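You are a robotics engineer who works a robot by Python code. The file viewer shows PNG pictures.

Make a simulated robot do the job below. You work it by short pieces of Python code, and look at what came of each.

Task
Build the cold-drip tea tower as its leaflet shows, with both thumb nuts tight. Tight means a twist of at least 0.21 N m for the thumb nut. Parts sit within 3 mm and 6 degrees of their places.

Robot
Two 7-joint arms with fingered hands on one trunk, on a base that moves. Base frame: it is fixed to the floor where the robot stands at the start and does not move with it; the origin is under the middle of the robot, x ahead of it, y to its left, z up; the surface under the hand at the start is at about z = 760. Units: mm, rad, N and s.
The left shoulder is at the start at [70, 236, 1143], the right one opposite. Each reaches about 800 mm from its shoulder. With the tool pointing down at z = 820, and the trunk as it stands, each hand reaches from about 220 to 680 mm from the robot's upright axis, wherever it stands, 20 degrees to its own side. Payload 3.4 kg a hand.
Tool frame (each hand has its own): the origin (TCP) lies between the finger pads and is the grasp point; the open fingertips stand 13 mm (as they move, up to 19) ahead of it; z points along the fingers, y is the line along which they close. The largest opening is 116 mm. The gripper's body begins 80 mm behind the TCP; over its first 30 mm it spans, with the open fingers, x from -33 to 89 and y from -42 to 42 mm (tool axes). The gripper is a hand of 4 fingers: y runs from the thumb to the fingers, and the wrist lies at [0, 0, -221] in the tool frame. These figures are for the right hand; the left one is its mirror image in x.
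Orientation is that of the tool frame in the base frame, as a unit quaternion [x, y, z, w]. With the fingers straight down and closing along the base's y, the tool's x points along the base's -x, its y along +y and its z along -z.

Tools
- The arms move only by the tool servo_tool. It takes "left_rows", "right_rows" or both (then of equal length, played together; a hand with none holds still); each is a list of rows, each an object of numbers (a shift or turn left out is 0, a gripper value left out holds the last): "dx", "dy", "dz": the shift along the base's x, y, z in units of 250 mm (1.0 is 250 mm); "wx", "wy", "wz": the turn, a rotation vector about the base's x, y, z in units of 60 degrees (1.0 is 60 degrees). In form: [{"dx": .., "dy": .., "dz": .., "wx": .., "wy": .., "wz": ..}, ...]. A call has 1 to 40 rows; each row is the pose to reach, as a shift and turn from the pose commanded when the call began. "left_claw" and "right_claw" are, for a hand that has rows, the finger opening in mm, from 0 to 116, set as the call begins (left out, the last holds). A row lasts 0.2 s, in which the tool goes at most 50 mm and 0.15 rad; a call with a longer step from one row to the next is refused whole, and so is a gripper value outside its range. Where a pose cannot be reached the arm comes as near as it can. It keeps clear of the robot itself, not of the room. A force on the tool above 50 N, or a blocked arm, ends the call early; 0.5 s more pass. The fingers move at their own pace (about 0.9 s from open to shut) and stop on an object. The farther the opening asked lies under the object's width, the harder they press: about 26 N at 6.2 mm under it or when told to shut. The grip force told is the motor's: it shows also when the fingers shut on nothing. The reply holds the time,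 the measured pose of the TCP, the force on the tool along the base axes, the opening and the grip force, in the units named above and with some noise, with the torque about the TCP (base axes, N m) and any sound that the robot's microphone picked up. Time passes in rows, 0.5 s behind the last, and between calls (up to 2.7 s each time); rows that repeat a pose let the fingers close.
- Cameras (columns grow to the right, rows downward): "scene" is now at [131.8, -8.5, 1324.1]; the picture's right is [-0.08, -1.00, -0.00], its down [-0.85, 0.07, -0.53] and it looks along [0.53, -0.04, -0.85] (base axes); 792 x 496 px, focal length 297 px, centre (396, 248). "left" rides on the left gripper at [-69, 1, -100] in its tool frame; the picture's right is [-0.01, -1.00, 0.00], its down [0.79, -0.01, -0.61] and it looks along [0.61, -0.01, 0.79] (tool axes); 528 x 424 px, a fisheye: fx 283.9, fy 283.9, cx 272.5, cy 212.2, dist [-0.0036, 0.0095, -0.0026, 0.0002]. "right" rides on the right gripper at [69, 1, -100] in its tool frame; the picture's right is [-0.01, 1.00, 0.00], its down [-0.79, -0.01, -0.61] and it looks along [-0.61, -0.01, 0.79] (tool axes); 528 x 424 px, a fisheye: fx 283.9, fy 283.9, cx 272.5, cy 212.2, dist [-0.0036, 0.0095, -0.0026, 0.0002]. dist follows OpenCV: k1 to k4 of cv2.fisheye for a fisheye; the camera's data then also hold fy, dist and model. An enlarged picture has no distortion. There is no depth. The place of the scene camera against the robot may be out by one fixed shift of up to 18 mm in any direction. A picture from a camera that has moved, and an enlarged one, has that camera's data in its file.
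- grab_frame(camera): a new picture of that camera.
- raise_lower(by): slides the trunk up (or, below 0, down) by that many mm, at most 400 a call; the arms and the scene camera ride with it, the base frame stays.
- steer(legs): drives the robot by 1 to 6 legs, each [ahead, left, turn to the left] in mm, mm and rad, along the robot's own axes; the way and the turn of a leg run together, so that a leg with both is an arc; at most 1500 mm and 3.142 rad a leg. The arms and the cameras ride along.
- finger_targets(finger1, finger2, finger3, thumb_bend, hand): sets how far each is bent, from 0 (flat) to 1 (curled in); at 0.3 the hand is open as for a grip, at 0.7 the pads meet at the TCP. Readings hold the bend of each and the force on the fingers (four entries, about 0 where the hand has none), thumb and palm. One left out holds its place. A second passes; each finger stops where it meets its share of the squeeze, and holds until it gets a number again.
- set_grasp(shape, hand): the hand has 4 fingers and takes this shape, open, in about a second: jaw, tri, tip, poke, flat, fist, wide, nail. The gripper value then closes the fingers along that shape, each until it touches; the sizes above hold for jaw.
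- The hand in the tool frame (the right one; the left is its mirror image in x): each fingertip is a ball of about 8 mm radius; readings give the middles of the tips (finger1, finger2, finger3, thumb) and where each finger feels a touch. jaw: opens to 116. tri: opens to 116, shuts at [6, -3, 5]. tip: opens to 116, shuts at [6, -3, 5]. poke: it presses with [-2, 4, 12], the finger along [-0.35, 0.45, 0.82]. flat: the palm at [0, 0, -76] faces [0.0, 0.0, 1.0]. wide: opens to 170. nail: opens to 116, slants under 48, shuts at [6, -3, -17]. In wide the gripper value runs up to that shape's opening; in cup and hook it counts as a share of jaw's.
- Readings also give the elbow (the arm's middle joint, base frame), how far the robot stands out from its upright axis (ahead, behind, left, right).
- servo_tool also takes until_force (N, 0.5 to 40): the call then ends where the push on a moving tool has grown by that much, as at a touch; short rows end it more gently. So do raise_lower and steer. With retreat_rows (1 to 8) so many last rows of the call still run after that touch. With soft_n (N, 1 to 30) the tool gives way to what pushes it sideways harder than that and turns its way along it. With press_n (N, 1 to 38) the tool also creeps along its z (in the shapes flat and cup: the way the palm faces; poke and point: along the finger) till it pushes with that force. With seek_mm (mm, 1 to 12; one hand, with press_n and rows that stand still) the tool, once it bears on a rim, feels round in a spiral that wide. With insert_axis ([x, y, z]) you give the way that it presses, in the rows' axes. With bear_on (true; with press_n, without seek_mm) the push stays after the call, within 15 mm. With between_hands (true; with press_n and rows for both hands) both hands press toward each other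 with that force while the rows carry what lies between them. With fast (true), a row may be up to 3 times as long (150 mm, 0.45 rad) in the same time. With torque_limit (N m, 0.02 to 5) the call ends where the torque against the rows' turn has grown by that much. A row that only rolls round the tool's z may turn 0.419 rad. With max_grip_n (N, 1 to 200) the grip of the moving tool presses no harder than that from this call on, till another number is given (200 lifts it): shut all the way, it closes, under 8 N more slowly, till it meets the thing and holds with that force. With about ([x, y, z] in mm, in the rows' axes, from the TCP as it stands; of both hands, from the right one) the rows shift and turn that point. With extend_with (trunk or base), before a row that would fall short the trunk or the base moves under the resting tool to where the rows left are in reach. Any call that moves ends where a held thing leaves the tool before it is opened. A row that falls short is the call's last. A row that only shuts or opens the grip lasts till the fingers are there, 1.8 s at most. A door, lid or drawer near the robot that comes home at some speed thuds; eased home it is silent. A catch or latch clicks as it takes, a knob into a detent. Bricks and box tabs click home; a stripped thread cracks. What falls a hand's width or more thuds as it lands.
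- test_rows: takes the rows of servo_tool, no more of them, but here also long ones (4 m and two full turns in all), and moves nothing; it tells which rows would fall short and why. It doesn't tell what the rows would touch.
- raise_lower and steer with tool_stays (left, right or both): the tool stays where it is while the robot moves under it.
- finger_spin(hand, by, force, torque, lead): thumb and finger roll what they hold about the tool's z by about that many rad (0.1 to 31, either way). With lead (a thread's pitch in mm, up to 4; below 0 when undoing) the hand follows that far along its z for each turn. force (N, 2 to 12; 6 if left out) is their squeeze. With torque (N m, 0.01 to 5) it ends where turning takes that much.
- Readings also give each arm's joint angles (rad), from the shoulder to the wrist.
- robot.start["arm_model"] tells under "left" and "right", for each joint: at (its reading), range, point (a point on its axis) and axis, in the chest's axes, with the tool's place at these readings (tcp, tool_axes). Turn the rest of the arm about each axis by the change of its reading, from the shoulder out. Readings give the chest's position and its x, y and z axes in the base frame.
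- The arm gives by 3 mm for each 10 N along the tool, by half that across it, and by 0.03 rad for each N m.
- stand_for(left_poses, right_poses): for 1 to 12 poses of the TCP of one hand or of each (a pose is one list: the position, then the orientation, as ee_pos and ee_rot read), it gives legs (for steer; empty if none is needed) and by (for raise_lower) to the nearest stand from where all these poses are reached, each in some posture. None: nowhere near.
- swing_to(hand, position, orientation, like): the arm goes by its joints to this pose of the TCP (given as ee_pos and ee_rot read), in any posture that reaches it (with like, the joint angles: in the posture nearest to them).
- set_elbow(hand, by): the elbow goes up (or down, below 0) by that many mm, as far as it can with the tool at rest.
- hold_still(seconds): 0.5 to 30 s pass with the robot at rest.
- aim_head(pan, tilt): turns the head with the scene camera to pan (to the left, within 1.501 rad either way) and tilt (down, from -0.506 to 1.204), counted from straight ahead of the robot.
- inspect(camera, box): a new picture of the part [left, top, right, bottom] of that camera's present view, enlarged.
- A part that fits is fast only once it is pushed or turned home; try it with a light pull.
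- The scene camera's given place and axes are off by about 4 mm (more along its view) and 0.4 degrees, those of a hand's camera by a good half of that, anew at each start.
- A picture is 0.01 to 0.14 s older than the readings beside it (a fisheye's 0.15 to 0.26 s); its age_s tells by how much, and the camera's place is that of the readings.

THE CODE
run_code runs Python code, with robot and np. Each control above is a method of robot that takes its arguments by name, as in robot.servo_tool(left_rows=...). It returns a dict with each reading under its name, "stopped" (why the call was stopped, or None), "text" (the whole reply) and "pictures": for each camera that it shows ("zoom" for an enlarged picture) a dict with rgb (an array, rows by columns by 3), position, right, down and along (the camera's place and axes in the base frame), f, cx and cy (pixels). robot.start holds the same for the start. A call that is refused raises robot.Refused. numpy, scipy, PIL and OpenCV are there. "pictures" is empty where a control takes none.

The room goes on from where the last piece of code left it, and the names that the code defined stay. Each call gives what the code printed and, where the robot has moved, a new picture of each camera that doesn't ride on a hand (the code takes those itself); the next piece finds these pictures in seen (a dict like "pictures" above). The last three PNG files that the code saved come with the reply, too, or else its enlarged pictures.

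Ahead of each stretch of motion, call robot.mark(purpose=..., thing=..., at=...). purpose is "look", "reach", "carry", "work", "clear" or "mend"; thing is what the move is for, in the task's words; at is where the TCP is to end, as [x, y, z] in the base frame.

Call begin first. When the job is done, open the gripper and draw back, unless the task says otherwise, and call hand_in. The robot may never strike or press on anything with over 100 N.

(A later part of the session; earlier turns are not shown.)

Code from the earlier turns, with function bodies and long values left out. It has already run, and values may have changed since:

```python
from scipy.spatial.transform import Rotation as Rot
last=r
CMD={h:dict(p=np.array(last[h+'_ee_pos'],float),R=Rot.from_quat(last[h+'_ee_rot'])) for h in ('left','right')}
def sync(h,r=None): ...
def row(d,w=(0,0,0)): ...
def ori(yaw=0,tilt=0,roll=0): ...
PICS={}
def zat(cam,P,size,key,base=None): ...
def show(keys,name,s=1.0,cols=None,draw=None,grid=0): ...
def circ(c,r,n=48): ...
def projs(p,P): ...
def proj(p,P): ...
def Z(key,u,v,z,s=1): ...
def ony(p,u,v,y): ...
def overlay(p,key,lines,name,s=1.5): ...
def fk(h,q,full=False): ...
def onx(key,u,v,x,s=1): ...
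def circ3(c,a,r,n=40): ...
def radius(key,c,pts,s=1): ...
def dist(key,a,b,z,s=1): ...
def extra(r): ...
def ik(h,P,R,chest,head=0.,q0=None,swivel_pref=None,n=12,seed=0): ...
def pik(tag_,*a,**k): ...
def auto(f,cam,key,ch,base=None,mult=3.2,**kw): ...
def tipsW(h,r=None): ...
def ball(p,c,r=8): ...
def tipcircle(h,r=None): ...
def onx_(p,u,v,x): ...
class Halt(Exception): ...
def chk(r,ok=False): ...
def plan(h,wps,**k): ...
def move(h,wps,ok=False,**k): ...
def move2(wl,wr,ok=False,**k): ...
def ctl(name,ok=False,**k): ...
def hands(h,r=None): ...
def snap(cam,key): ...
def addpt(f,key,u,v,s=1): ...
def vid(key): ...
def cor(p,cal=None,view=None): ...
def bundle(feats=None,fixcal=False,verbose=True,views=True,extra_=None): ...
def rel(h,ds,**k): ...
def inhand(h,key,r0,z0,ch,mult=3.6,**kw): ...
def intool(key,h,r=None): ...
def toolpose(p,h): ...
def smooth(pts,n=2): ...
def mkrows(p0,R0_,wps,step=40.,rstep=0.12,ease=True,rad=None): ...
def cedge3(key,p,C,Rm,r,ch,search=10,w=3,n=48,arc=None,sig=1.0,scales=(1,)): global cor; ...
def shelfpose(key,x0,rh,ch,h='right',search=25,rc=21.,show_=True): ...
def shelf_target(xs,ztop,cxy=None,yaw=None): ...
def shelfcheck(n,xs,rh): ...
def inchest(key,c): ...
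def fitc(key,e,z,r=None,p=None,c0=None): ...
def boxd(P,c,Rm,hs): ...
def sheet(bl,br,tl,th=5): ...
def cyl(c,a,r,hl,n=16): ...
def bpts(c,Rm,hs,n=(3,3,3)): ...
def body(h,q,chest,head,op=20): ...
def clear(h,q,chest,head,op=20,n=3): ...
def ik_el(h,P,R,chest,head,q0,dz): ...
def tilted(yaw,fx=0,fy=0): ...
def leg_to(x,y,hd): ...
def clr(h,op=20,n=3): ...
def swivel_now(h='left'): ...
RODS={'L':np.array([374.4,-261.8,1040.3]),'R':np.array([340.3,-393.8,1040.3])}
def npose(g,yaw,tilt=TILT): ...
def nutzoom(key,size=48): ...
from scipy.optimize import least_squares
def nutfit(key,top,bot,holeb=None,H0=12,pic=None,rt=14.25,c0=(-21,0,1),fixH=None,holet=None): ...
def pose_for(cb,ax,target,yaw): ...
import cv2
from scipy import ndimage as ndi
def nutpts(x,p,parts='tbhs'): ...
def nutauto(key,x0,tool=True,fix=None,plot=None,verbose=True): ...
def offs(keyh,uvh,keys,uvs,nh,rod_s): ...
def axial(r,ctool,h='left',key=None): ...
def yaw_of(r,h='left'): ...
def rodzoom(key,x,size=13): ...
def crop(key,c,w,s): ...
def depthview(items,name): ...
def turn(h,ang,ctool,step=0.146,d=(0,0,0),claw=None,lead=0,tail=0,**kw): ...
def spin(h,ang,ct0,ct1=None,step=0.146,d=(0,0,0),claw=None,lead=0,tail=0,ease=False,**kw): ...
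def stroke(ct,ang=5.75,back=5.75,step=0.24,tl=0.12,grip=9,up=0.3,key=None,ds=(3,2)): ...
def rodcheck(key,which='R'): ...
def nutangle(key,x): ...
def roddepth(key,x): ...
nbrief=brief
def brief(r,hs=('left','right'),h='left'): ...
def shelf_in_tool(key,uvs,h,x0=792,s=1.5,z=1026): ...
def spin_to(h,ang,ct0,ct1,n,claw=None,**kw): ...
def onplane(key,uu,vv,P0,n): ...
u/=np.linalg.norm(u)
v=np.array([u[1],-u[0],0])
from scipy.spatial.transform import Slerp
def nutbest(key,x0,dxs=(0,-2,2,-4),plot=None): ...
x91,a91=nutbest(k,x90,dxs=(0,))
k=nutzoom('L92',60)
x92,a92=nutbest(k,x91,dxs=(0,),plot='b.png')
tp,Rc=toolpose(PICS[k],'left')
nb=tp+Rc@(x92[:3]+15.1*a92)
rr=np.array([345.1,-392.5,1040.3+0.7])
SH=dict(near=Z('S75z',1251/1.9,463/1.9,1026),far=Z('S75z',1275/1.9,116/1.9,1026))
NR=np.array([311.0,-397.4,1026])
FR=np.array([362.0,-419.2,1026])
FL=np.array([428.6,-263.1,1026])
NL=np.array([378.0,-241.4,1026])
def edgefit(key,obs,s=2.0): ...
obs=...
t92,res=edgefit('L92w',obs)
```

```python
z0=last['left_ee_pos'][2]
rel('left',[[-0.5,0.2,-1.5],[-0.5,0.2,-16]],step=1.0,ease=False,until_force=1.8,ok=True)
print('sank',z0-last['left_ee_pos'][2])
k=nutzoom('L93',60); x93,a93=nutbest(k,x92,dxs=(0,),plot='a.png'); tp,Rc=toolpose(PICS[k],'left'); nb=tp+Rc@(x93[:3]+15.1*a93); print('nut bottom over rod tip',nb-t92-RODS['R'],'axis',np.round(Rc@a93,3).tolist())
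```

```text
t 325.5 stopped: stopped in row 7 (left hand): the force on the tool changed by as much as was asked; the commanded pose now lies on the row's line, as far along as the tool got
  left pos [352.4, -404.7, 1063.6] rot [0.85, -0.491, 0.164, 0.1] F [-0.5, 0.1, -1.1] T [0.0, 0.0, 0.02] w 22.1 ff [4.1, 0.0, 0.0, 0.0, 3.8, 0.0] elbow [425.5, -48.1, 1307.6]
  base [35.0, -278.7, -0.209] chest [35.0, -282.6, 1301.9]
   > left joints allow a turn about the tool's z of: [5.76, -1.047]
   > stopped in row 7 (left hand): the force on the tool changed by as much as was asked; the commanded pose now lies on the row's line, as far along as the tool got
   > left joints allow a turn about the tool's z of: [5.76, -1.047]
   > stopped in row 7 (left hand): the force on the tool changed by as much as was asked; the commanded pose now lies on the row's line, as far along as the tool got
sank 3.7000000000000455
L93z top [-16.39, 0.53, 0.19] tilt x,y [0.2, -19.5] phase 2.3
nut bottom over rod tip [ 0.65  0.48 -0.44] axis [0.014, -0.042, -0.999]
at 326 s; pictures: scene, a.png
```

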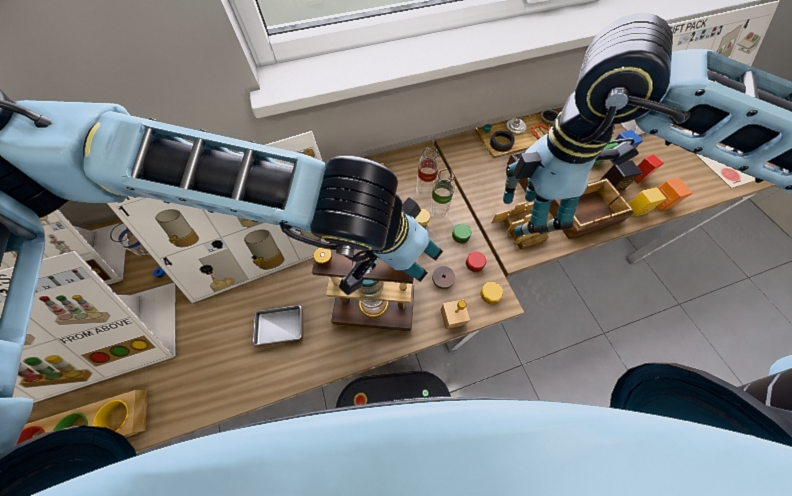

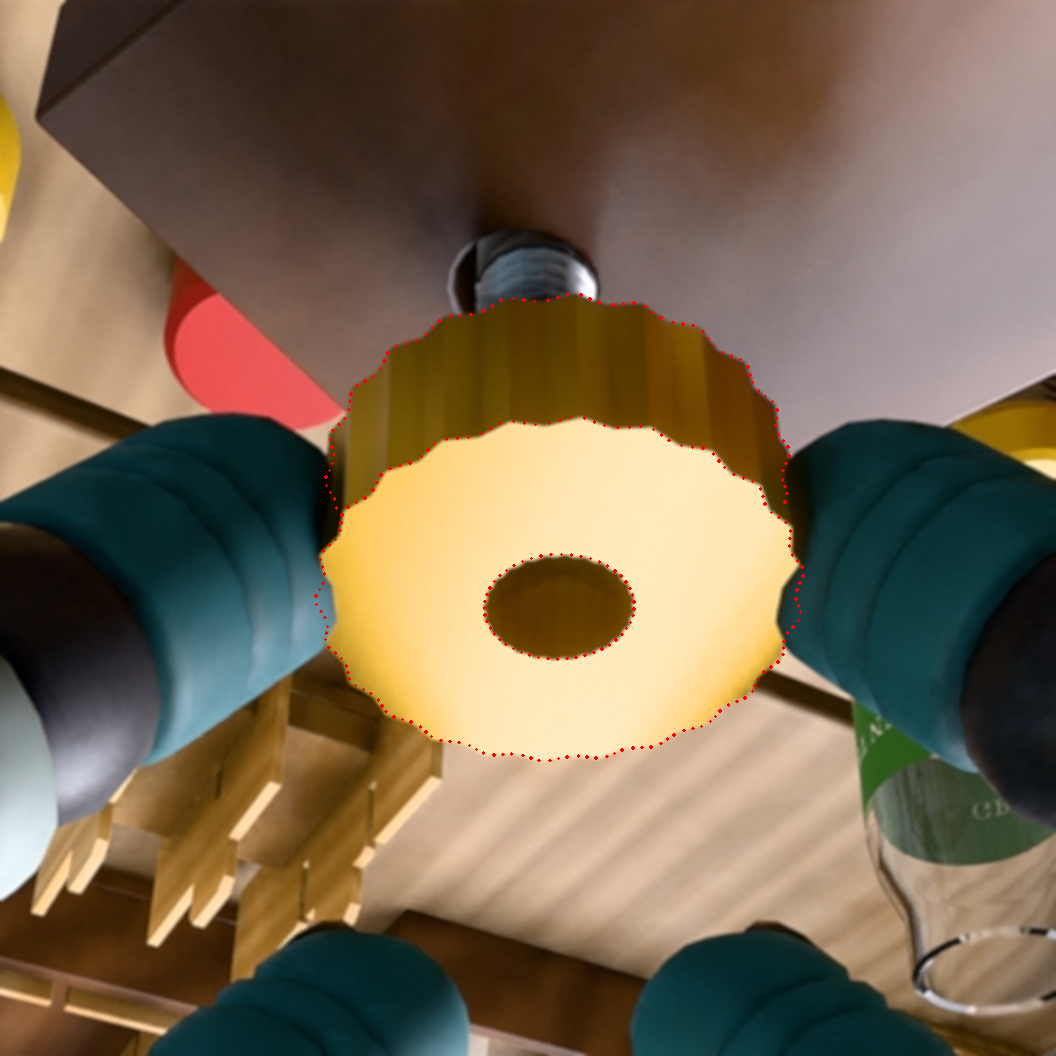

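```python
def autoedges(key,t0,ranges):
    """refine points on the shelf's top edges along their normals"""
    p=cor(PICS[key]); im=PICS[key]['rgb']; g=cv2.GaussianBlur(im,(0,0),0.9).astype(np.float32); out=[]
    for (A,B),(s0,s1) in ranges:
        d=(B-A)/np.linalg.norm(B-A); pts=[]
        for s in np.linspace(s0,s1,7):
            P=A+d*s+t0; a=proj(p,P); b=proj(p,P+d); n=np.array([b[1]-a[1],a[0]-b[0]]); n/=np.linalg.norm(n)
            ts=np.arange(-7,7.01,0.25); xy=a+ts[:,None]*n
            prof=np.stack([ndi.map_coordinates(g[...,i],[xy[:,1],xy[:,0]],order=1) for i in range(3)],1)
            gr=np.linalg.norm(np.gradient(prof,axis=0),axis=1); pts.append((xy[gr.argmax()]+0.25)*2)
        out.append(((A,B),pts))
    return out
zat('left',RODS['R']+[0,0,-14],95,'L93w')
obs=autoedges('L93w',t92,[((NR,NL),(3,55)),((NR,FR),(3,28)),((FR,FL),(30,62))])
t93,res=edgefit('L93w',obs); print(t93,res,'rod - nut bottom',RODS['R']+t93-nb,'rod - nut middle',RODS['R']+t93-(tp+Rc@(x93[:3]+5*a93)))
obs2=autoedges('L92w',t92,[((NR,NL),(3,55)),((NR,FR),(3,28)),((FR,FL),(30,62))]); print(edgefit('L92w',obs2))
snap('right','R93'); zat('right',RODS['R']+[0,0,0],36,'R93y')
show(['L93w','R93y'],'a.png',1.5,grid=50,draw=[(circ(RODS['R']+t93-[0,0,13],3.95),(255,0,0))])
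```

```text
[ 3.04 -0.87  3.2 ] [-0.   -0.01 -0.05 -0.06 -0.03  0.14  0.19 -0.06 -0.04 -0.08  0.06  0.02 -0.03  0.12 -2.4  -0.17 -0.17 -0.18 -0.12  1.45  1.41] rod - nut bottom [-0.89 -0.8   1.03] rod - nut middle [-0.75 -1.23 -9.06]
(array([3.25, 0.37, 4.01]), array([ 0.01,  0.01, -0.04, -0.04, -0.08,  0.09,  0.14, -0.11, -0.05,  0.  ,  0.07,  0.01,  0.07,  0.01,  1.24, -0.95, -0.95,  0.46, -0.94,  0.07,
        0.97]))
at 326 s; pictures: a.png
```

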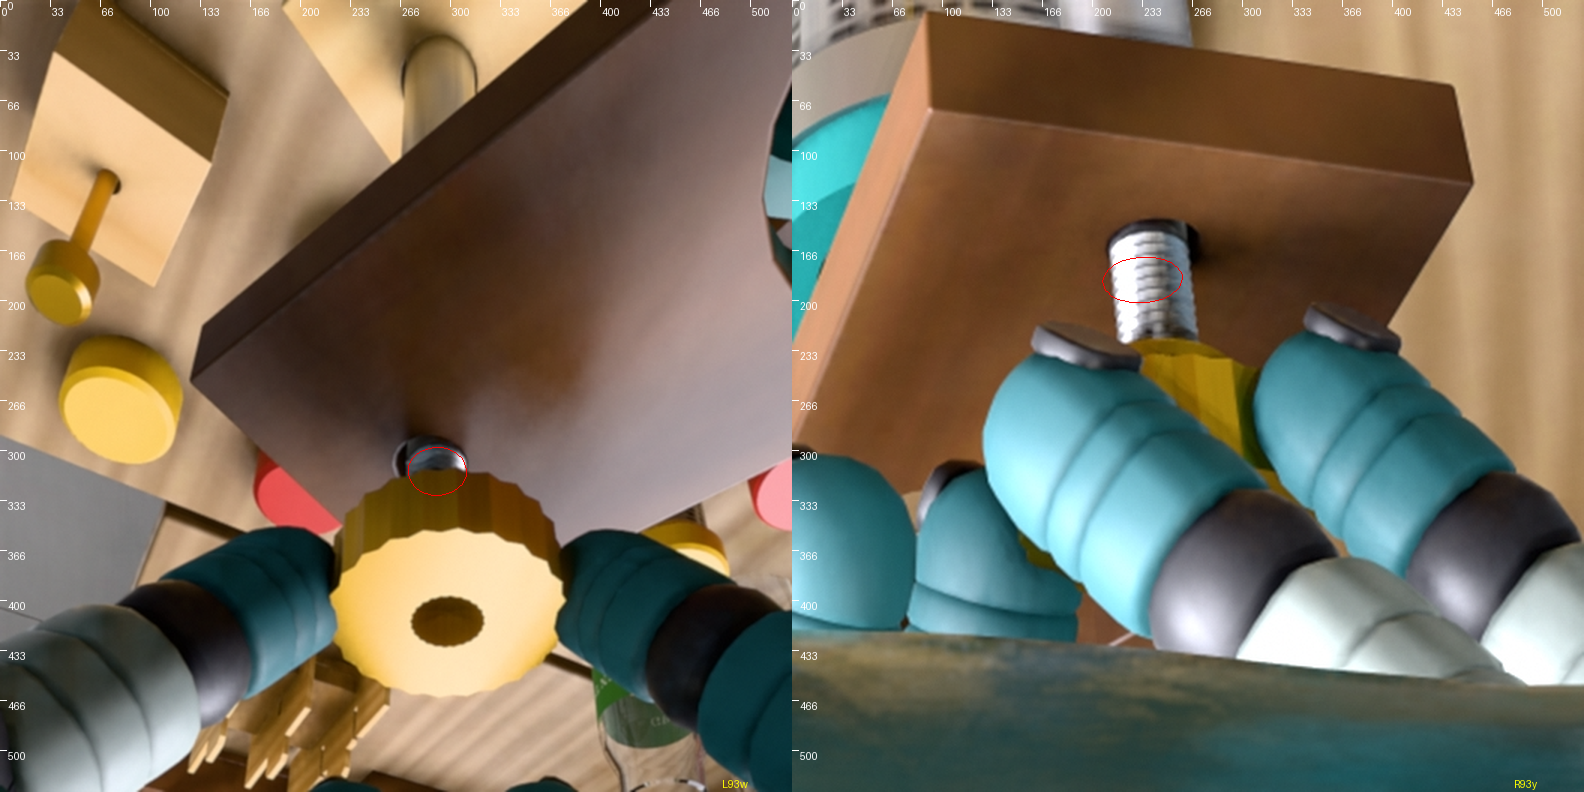

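```python
cb=x93[:3]+15.1*a93; R0=CMD['left']['R']; P0=CMD['left']['p'].copy()
B0=P0+R0.apply(cb)
a=R0.apply(a93); w=np.cross(a,[0,0,-1.]); R1=Rot.from_rotvec(w)*R0
B1=B0+[-0.7,-1.3,0.3]
z0=last['left_ee_pos'][2]
move('left',[(B1-R1.apply(cb),R1),(B1-R1.apply(cb)+[0,0,0.01],R1),(B1-R1.apply(cb)-[0,0,13],R1)],step=1.0,rstep=0.02,ease=False,until_force=1.8,ok=True)
k=nutzoom('L94',60); x94,a94=nutbest(k,x93,dxs=(0,),plot='a.png'); tp,Rc=toolpose(PICS[k],'left'); nb=tp+Rc@(x94[:3]+15.1*a94); print('nut bottom over rod tip',nb-t92-RODS['R'],'axis',np.round(Rc@a94,3).tolist())
```

```text
t 329.0 stopped: stopped in row 15 (left hand): the force on the tool changed by as much as was asked; the commanded pose now lies on the row's line, as far along as the tool got
  left pos [352.6, -406.0, 1053.1] rot [0.853, -0.493, 0.145, 0.086] F [-0.7, 0.1, -0.6] T [0.02, 0.0, 0.01] w 21.5 ff [4.4, 0.0, 0.0, 0.0, 4.2, 0.0] elbow [424.0, -59.8, 1303.2]
  base [35.0, -278.7, -0.209] chest [35.1, -282.4, 1301.9]
   > left joints allow a turn about the tool's z of: [5.76, -1.047]
   > stopped in row 15 (left hand): the force on the tool changed by as much as was asked; the commanded pose now lies on the row's line, as far along as the tool got
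   > left joints allow a turn about the tool's z of: [5.76, -1.047]
   > stopped in row 15 (left hand): the force on the tool changed by as much as was asked; the commanded pose now lies on the row's line, as far along as the tool got
L94z top [-16.51, 0.76, -0.15] tilt x,y [0.8, -18.9] phase 2.8
nut bottom over rod tip [-0.61 -0.63 -9.69] axis [0.008, -0.003, -1.0]
at 329 s; pictures: scene, a.png
```

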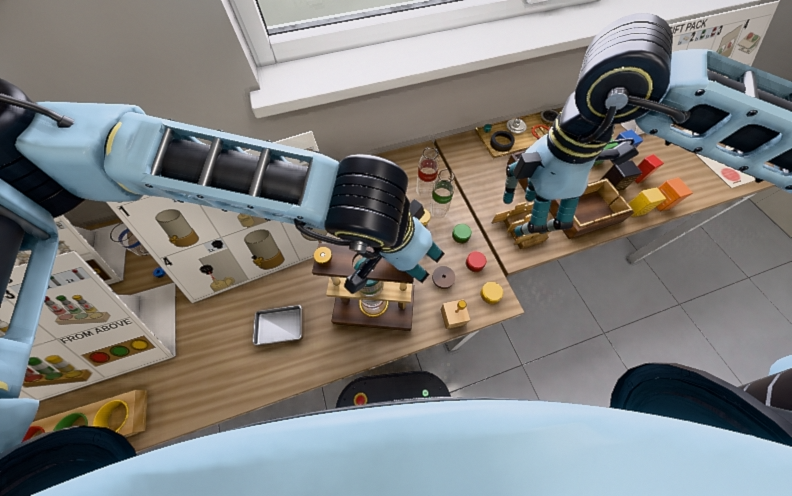

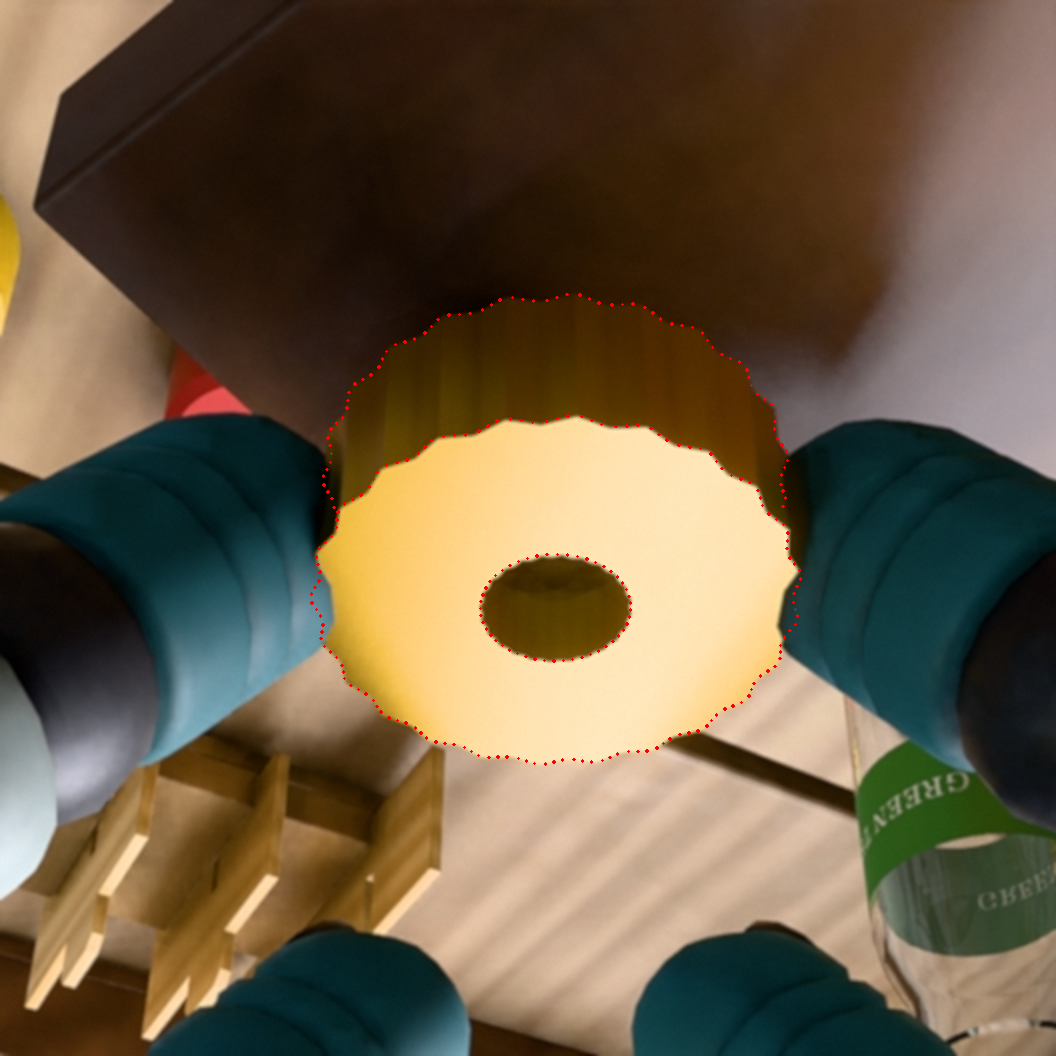

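```python
def play(h,poses,claw=None,lead=0,tail=0,**kw):
    P0=CMD[h]['p'].copy(); R0=CMD[h]['R']
    def rw(P,R):
        e=(P-P0)/250; w=(R*R0.inv()).as_rotvec()/np.radians(60)
        return dict(dx=float(e[0]),dy=float(e[1]),dz=float(e[2]),wx=float(w[0]),wy=float(w[1]),wz=float(w[2]))
    rows=[rw(P0,R0)]*lead+[rw(*p_) for p_ in poses]; rows+=[rows[-1]]*tail
    t_=robot.test_rows(**{h+'_rows':rows})
    if 'fall short' in t_['text'] and 'no row' not in t_['text'].lower() and 'none' not in t_['text'].lower(): print('TEST:',t_['text'][:400])
    a={h+'_rows':rows}
    if claw is not None: a[h+'_claw']=claw
    r=robot.servo_tool(**a,**kw)
    for k_ in list(last):
        if k_.endswith('mean force') or k_.endswith('touch'): del last[k_]
    last.update(r)
    if r['stopped'] or 'press_n' in kw: sync(h)
    else: CMD[h]['p'],CMD[h]['R']=poses[-1][0].copy(),poses[-1][1]
    return r
R0=CMD['left']['R']; m0=x94[:3]+5*a94; M=CMD['left']['p']+R0.apply(m0); m1=np.array([-18.2,0.1,4.2])
sl=Slerp([0,1],Rot.concatenate([R0,ori(142)]))
poses=[(M-sl(s).apply(m0*(1-s)+m1*s),sl(s)) for s in (0.12,0.34,0.58,0.82,1.0)]
robot.mark(purpose='work',thing='second thumb nut',at=[float(x) for x in poses[-1][0].round(1)])
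r=play('left',poses,claw=42,lead=2,max_grip_n=9)
CT=np.array([-18.2,0.1,0]); nbrief(r,CT); print([l for l in r['text'].split('\n') if 'allow' in l])
k=nutzoom('L95',52); x95,a95=nutbest(k,np.r_[-18.2,0.1,-0.8,0,0,0],dxs=(0,-2,2),plot='a.png')
depthview([(k,x95,(6,5))],'b.png')
```

```text
t 331.7 None | yaw 141.9 nut pt [ 344.2 -394.1 1045.9] F [-0.9, 0.2, -0.6] T [0.0, 0.02, 0.0] axial -0.007 ff [0.0, 0.0, 0.1, 0.0, 0.0, 0.1] w 41.5 q7 2.793 []
["left joints allow a turn about the tool's z of: [5.76, -0.175]"]
L95z top [-18.3, -0.44, -1.66] tilt x,y [0.3, -0.5] phase 9.0
at 332 s; pictures: scene, a.png, b.png
```

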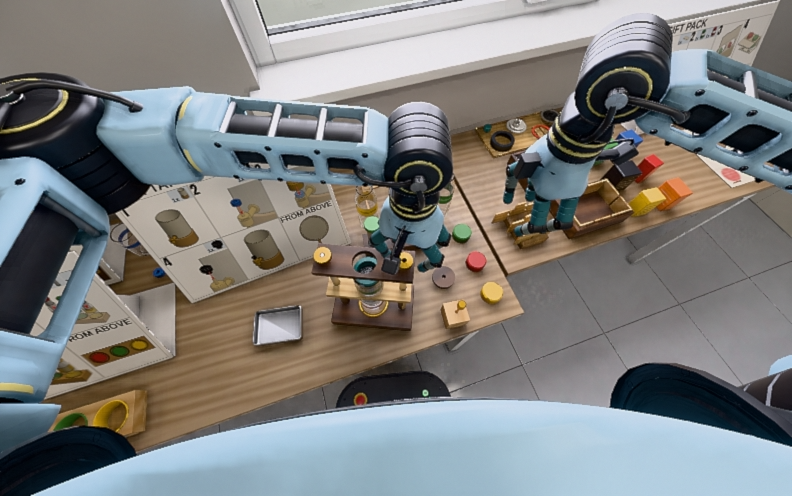

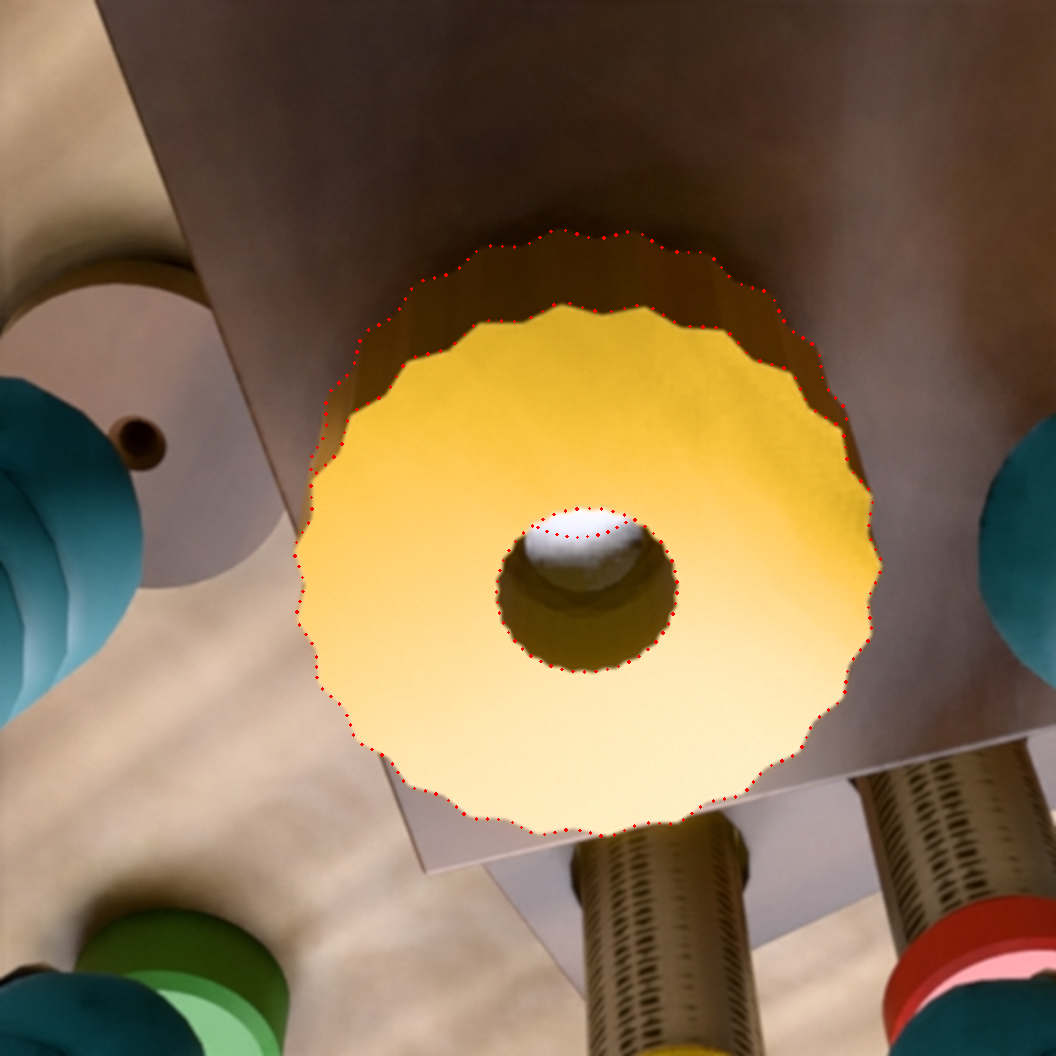

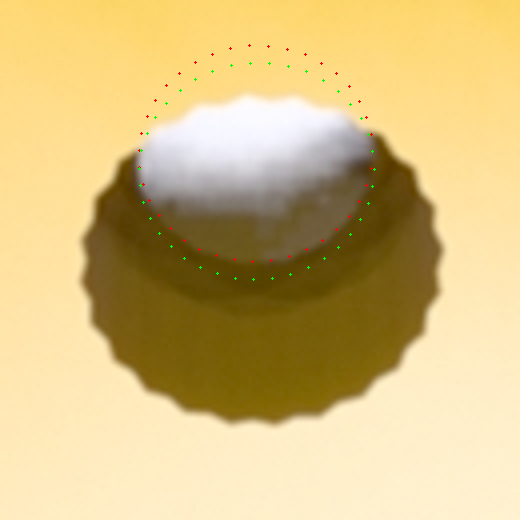

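```python
CTa=np.array([-18.3,-0.4,0]); CT=np.array([-18.3,-0.1,0.])
r=spin('left',5.54,CTa,CT,step=0.146,claw=14,lead=2,max_grip_n=8,press_n=1.5,torque_limit=0.12)
nbrief(r,CT)
k=nutzoom('L96',52); x96,a96=nutbest(k,np.r_[-18.2,0.1,-1.5,0,0,0],dxs=(0,-2,2)); depthview([(k,x96,(5,4))],'b.png')
rodcheck('S96l','L')
```

```text
t 341.9 None | yaw -175.4 nut pt [ 343.5 -392.9 1043.5] F [0.8, 0.9, 1.7] T [0.0, 0.05, -0.04] axial -0.025 ff [7.3, 0.0, 0.0, 0.0, 8.4, 0.0] w 21.8 q7 -2.751 []
L96z top [-17.99, 0.45, -3.29] tilt x,y [0.2, -0.3] phase 9.8
rod L (array([ 396.57, -266.97, 1040.3 ,    2.99]), 0.02)
at 342 s; pictures: scene, b.png
```

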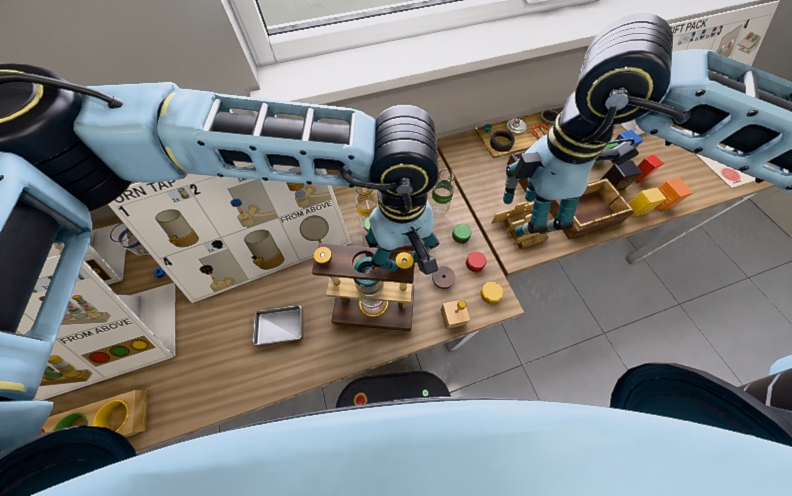

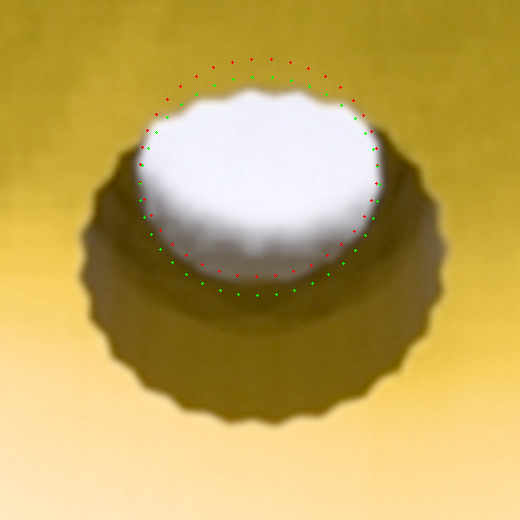

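```python
def roddepth2(key,x,d0):
    p=intool(key,'left'); im=PICS[key]['rgb']; g=cv2.GaussianBlur(im,(0,0),0.8).astype(np.float32)
    gm=np.sqrt(sum(cv2.Sobel(g[...,i],cv2.CV_32F,1,0)**2+cv2.Sobel(g[...,i],cv2.CV_32F,0,1)**2 for i in range(3)))
    b=np.linspace(-1.2,1.2,40)
    def f(d):
        uv=projs(p,x[:3]+np.c_[2.98*np.cos(b),2.98*np.sin(b),np.full(40,d)]); return ndi.map_coordinates(gm,[uv[:,1],uv[:,0]],order=1).mean()
    return max(np.arange(d0-1.2,d0+1.2,0.05),key=f)
CT=np.array([-18.2,0.0,0.]); ct=np.array([-18.0,0.2,0]); up=2.4; dep=4.75; n_=97
for i in range(3):
    r=spin('left',-5.6,ct,CT,step=0.42,d=(0,0,up),claw=42,lead=2,ease=True,fast=True); assert not r['stopped']
    k=nutzoom('L%da'%n_,52); xa,_=nutbest(k,np.r_[-18.2,0.0,-1,0,0,0],dxs=(0,-2,2)); assert np.abs(xa[:3]-[-18.2,0,-1]).max()<2.0
    ca=np.r_[xa[:2],0]
    r=spin('left',5.6,ca,(ca+CT)/2,step=0.24,d=(0,0,-1.11),claw=14,lead=3,tail=2,ease=True,fast=True,torque_limit=0.12,max_grip_n=8)
    nbrief(r,CT)
    k=nutzoom('L%d'%n_,52); xx,_=nutbest(k,np.r_[-18.2,0.0,-1,0,0,0],dxs=(0,-2,2)); dep=roddepth2(k,xx,dep-1.1); print('depth',round(dep,2))
    n_+=1
    if r['stopped'] or np.abs(xx[:2]-[-18.2,0]).max()>2.2: break
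    ct=(ca+CT)/2; up=-0.9-xx[2]
rodcheck('S99l','L'); depthview([(k,xx,(2,1))],'b.png')
```

```text
L97az top [-17.52, -0.2, 0.71] tilt x,y [-0.1, 4.9] phase 13.8
t 353.6 None | yaw -175.5 nut pt [ 344.7 -392.7 1044.4] F [-0.64, 1.69, 0.02] T [-0.01, 0.0, 0.0] axial 0.032 ff [6.7, 0.1, 0.0, 0.0, 8.0, 0.0] w 21.4 q7 -2.756 []
L97z top [-17.86, 0.0, -0.65] tilt x,y [0.1, -0.2] phase 3.0
depth 3.75
L98az top [-19.16, 0.37, -0.92] tilt x,y [0.2, -0.2] phase 7.7
t 365.3 None | yaw -175.6 nut pt [ 345.  -392.6 1041.9] F [1.34, 2.35, -0.2] T [0.04, -0.04, -0.04] axial 0.001 ff [6.3, 0.1, 0.0, 0.0, 8.5, 0.0] w 21.3 q7 -2.761 []
L98z top [-18.51, 0.76, -1.21] tilt x,y [0.1, -0.2] phase 8.5
depth 2.5
L99az top [-18.42, 0.11, -1.23] tilt x,y [0.3, -0.5] phase 12.8
t 377.0 None | yaw -175.6 nut pt [ 343.7 -393.1 1042.3] F [1.46, 2.03, -0.32] T [0.02, -0.04, -0.03] axial 0.005 ff [6.3, 0.0, 0.0, 0.1, 8.5, 0.0] w 21.9 q7 -2.754 []
L99z top [-17.58, 0.49, -0.97] tilt x,y [0.2, -0.4] phase 3.0
depth 1.4
rod L (array([ 396.6 , -266.93, 1040.3 ,    2.99]), 0.02)
at 377 s; pictures: scene, b.png
```

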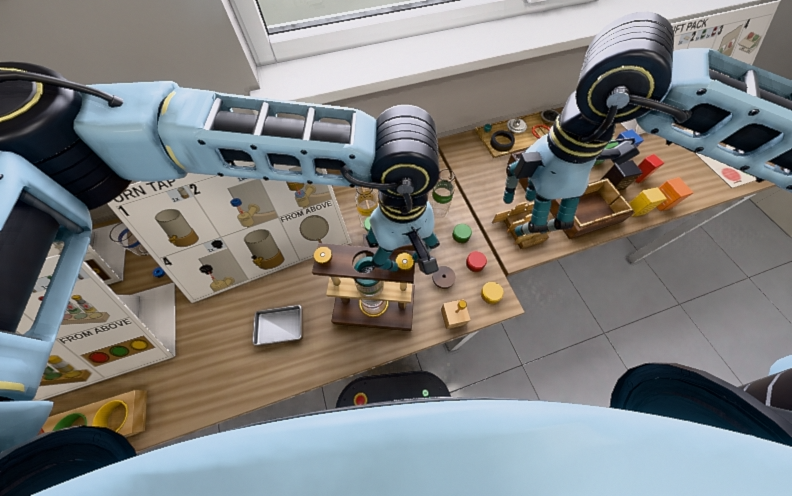

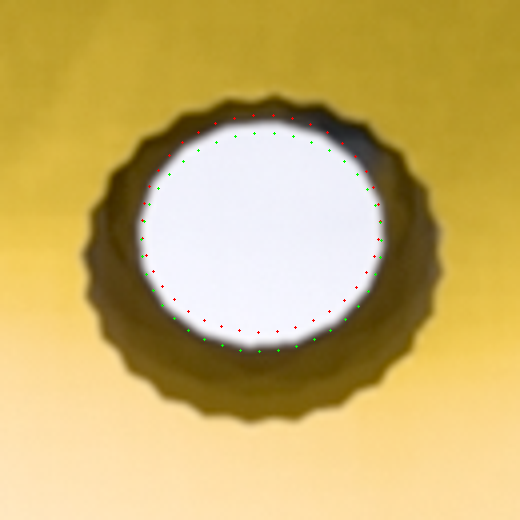

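```python
r=spin('left',-5.6,ct,CT,step=0.42,d=(0,0,0.2),claw=42,lead=2,ease=True,fast=True); assert not r['stopped']
k=nutzoom('L100a',52); xa,_=nutbest(k,np.r_[-18.2,0.0,-1,0,0,0],dxs=(0,-2,2)); assert np.abs(xa[:3]-[-18.2,0,-1]).max()<2.0
ca=np.r_[xa[:2],0]
r=spin('left',3.35,ca,(ca+CT)/2,step=0.146,d=(0,0,-0.55),claw=14,lead=3,tail=1,torque_limit=0.09,max_grip_n=8)
nbrief(r,CT)
k=nutzoom('L100',52); xx,_=nutbest(k,np.r_[-18.2,0.0,-1,0,0,0],dxs=(0,-2,2)); print('depth',roddepth(k,xx)[0])
rodcheck('S100l','L'); show([k],'a.png',1)
```

```text
L100az top [-18.11, -0.22, -0.8] tilt x,y [-0.0, -0.5] phase 8.5
t 388.5 None | yaw -46.3 nut pt [ 343.3 -393.5 1042.3] F [-0.4, 0.4, 0.3] T [-0.01, -0.03, 0.08] axial 0.08 ff [6.8, 0.0, 0.0, 0.1, 6.4, 0.0] w 22.0 q7 -0.394 []
L100z top [-17.97, 1.57, -0.51] tilt x,y [0.4, -0.5] phase 6.7
depth 0.805179323683471
rod L (array([ 396.61, -266.96, 1040.3 ,    2.99]), 0.01)
at 388 s; pictures: scene, a.png
```

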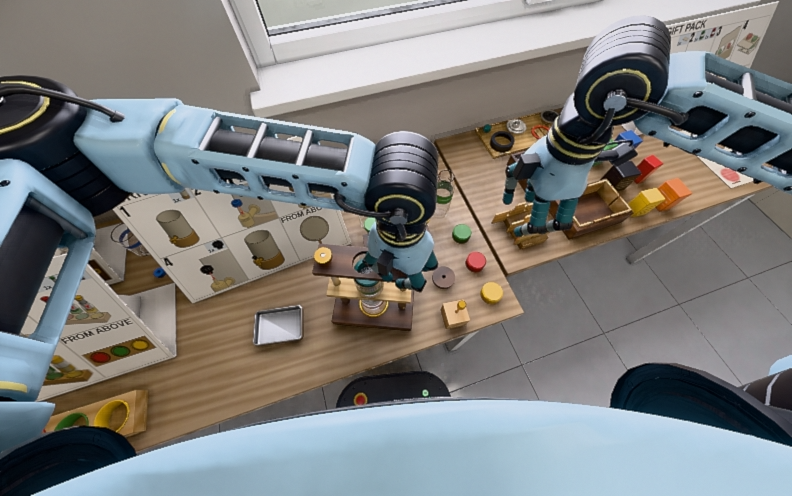

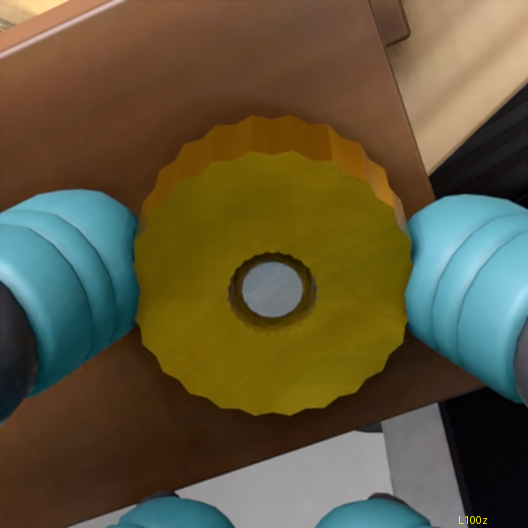

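```python
RLs=Rot.from_rotvec(-v*np.radians(4))*ori(67.2)
PLg=RODS['L']-11*u+0.4*v; PLg[2]=1024.5; print(PLg,RLs.apply([0,0,-221])+PLg)
robot.mark(purpose='reach',thing='dark shelf, to steady the tower',at=[float(x) for x in PLg.round(1)])
r=robot.servo_tool(left_rows=[row([0,0,0],[0,0,0])],left_claw=46,max_grip_n=12); last.update(r); print(r['time'],r['left_grip_width'],r['left_finger forces'])
assert r['left_grip_width']>38
P0=CMD['left']['p'].copy(); R0=CMD['left']['R']
move('left',[(P0+[0,0,24],R0),((P0+PLg)/2+[0,0,40],ori(10)),(PLg+[-1.5,0,40],RLs)],claw=80,step=30,rstep=0.145)
snap('left','L101'); zat('left',RODS['L']-10*u+[0,0,-14],125,'L101z'); tp,Rc=toolpose(PICS['L101'],'left'); print(tp)
show(['L101z'],'a.png',2,grid=50,draw=[(np.concatenate([np.linspace(A_,B_,30) for A_,B_ in [(NR,NL),(NL,FL),(FL,FR)]])+[2.5,0,2.5],(255,0,0))])
```

```text
[ 392.8  -277.19 1024.5 ] [ 398.78 -262.99 1244.96]
389.6 45.6 [0.0, 0.1, 0.1, 0.0, 0.0, 0.0]
t 393.4 stopped: None
  left pos [391.4, -277.8, 1064.8] rot [-0.553, 0.833, -0.018, -0.027] F [0.0, 0.7, -0.6] T [-0.01, 0.03, 0.0] w 78.8 ff [0.0, 0.1, 0.1, 0.1, 0.0, 0.0] elbow [402.8, 40.4, 1304.2]
  base [35.0, -278.7, -0.209] chest [35.0, -281.3, 1302.5]
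   > left joints allow a turn about the tool's z of: [4.189, -1.571]
   > left joints allow a turn about the tool's z of: [4.189, -1.571]
[ 394.69 -278.46 1063.7 ]
at 393 s; pictures: scene, a.png
```

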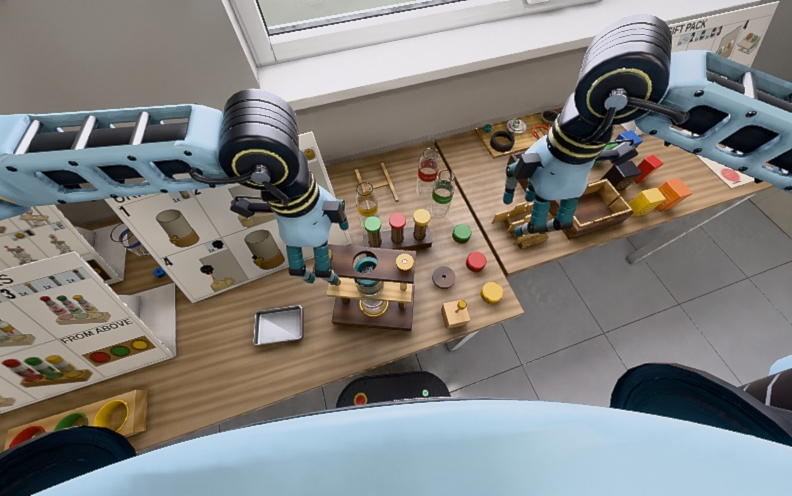

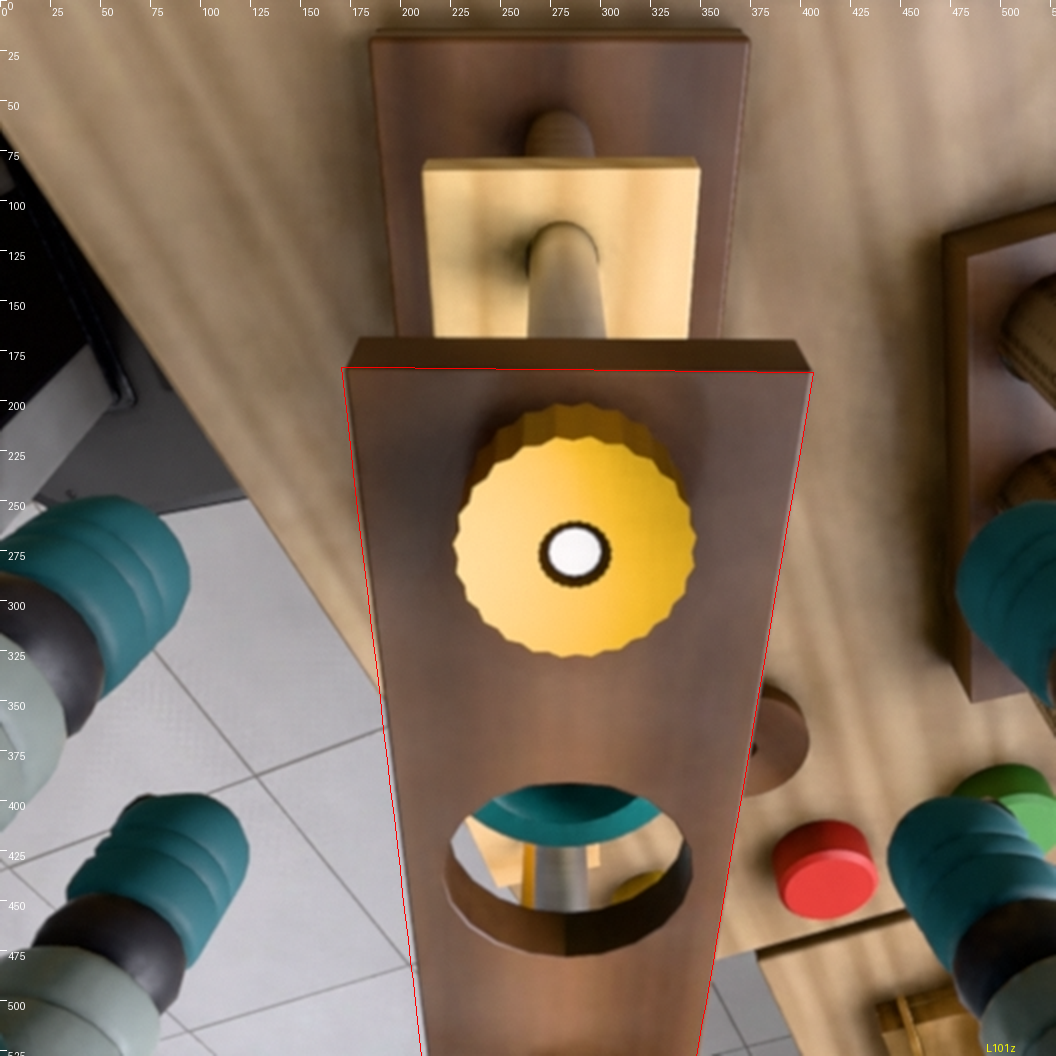

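```python
rel('left',[1.2*u+[0,0,-18],1.2*u+[0,0,-37.5]],step=5,until_force=4,claw=70)
snap('left','L102'); zat('left',RODS['L']-10*u+[0,0,-14],125,'L102z'); tp,Rc=toolpose(PICS['L102'],'left'); print(tp)
show(['L102z'],'a.png',2,grid=50)
```

```text
t 395.6 stopped: None
  left pos [392.4, -276.6, 1026.2] rot [-0.552, 0.833, -0.018, -0.027] F [-0.5, -0.4, -0.7] T [0.01, -0.02, -0.01] w 69.6 ff [0.0, 0.1, 0.0, 0.1, 0.0, 0.1] elbow [403.9, 36.8, 1291.9]
  base [35.0, -278.7, -0.209] chest [36.1, -282.8, 1305.4]
   > left joints allow a turn about the tool's z of: [4.189, -1.745]
   > left joints allow a turn about the tool's z of: [4.189, -1.745]
[ 394.61 -276.03 1028.02]
at 396 s; pictures: scene, a.png
```

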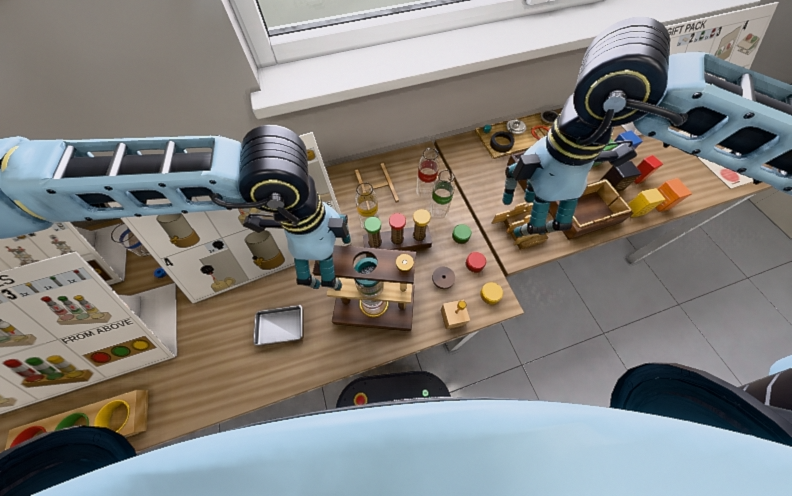

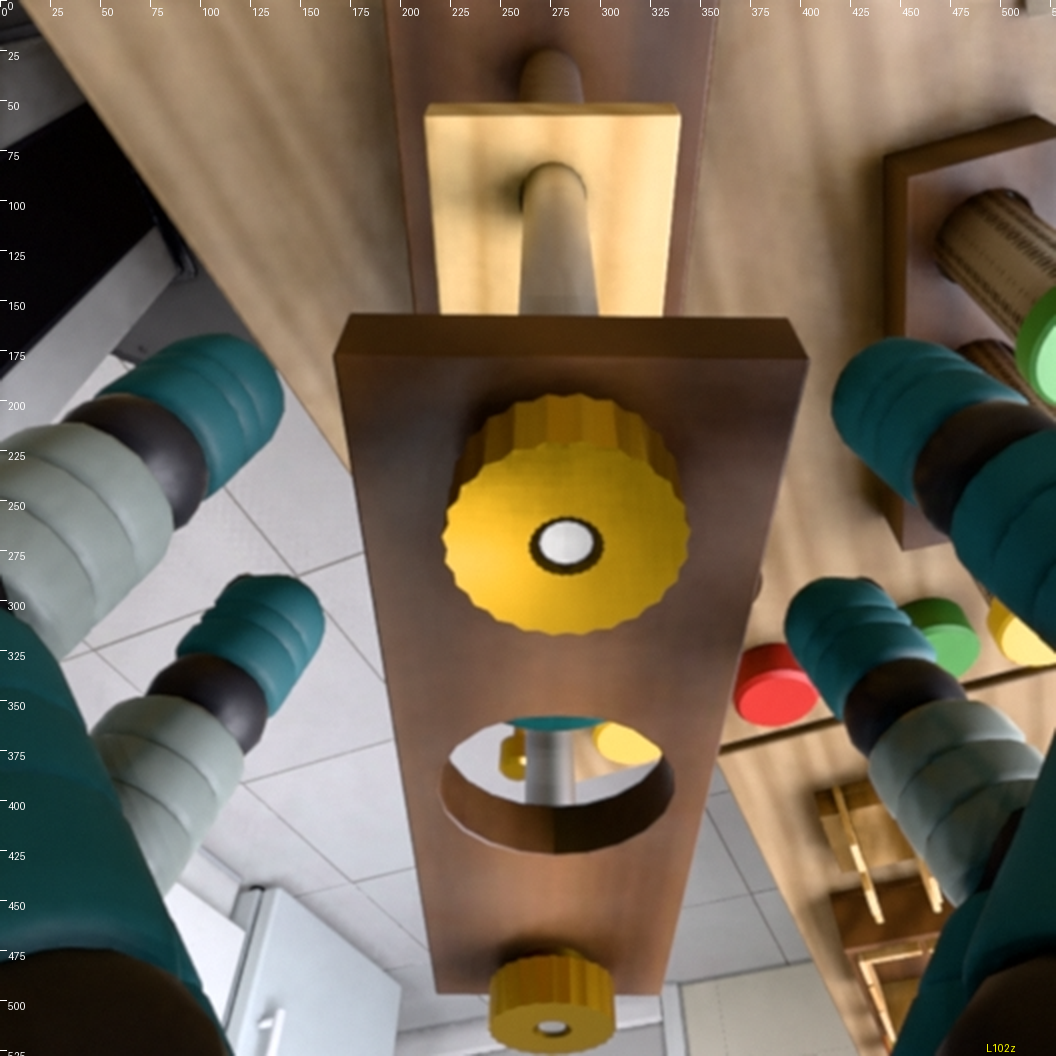

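```python
robot.mark(purpose='work',thing='dark shelf, to steady the tower',at=[float(x) for x in PLg.round(1)])
P0=CMD['left']['p']+1.1*v
r=play('left',[(P0,CMD['left']['R'])]*3,claw=40,max_grip_n=16); print(r['time'],r['left_finger forces'],r.get('left_mean force'),r['left_grip_width'])
assert min(r['left_finger forces'][i] for i in (0,1,2,4))>3
CR=np.array([18.3,0,-1.0]); RN=ori(86)
PN=np.array([343.8,-392.5,1041.1])-RN.apply(CR); print(PN)
robot.mark(purpose='reach',thing='second thumb nut',at=[float(x) for x in PN.round(1)])
move('right',[(PN+[-2,-50,38],RN),(PN+[-2,0,27],RN)],step=35,claw=44,max_grip_n=12)
def nutauto_h(h,key,x0,plot=None):
    global intool
    keep=intool; intool=lambda k_,hh,r=None: keep(k_,h)
    try: return nutbest(key,x0,dxs=(0,-2,2),plot=plot)
    finally: intool=keep
def nutzoomR(key,c,size=56):
    p=snap('right',key); tp,Rc=toolpose(p,'right'); zat('right',tp+Rc@np.array(c),size,key+'z'); return key+'z',tp,Rc
k,tp,Rc=nutzoomR('R103',[18.3,0,28],60); xr,ar=nutauto_h('right',k,np.r_[18.3,0,25,0,0,0],plot='a.png'); print(tp,last['left_mean force'] if 'left_mean force' in last else last['left_wrist_force'])
```

```text
396.6 [13.0, 12.7, 12.2, 0.0, 14.2, 0.0] [0.61, -0.26, 0.1] 51.1
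[ 345.08 -374.24 1040.1 ]
t 398.8 stopped: None
  right pos [341.6, -375.0, 1067.6] rot [-0.68, 0.733, 0.0, 0.001] F [-0.3, 0.3, 0.0] T [0.0, -0.01, -0.02] w 42.8 ff [0.0, 0.1, 0.0, 0.1, 0.0, 0.1] elbow [279.4, -669.7, 1241.7]
  base [35.0, -278.7, -0.209] chest [36.0, -280.6, 1305.1]
   > right joints allow a turn about the tool's z of: [1.396, -4.538]
   > right joints allow a turn about the tool's z of: [1.396, -4.538]
R103z top [17.14, -5.45, 26.14] tilt x,y [-0.0, 0.0] phase 3.8
[ 341.06 -375.02 1067.43] [0.8, -1.8, 0.0]
at 399 s; pictures: scene, a.png
```

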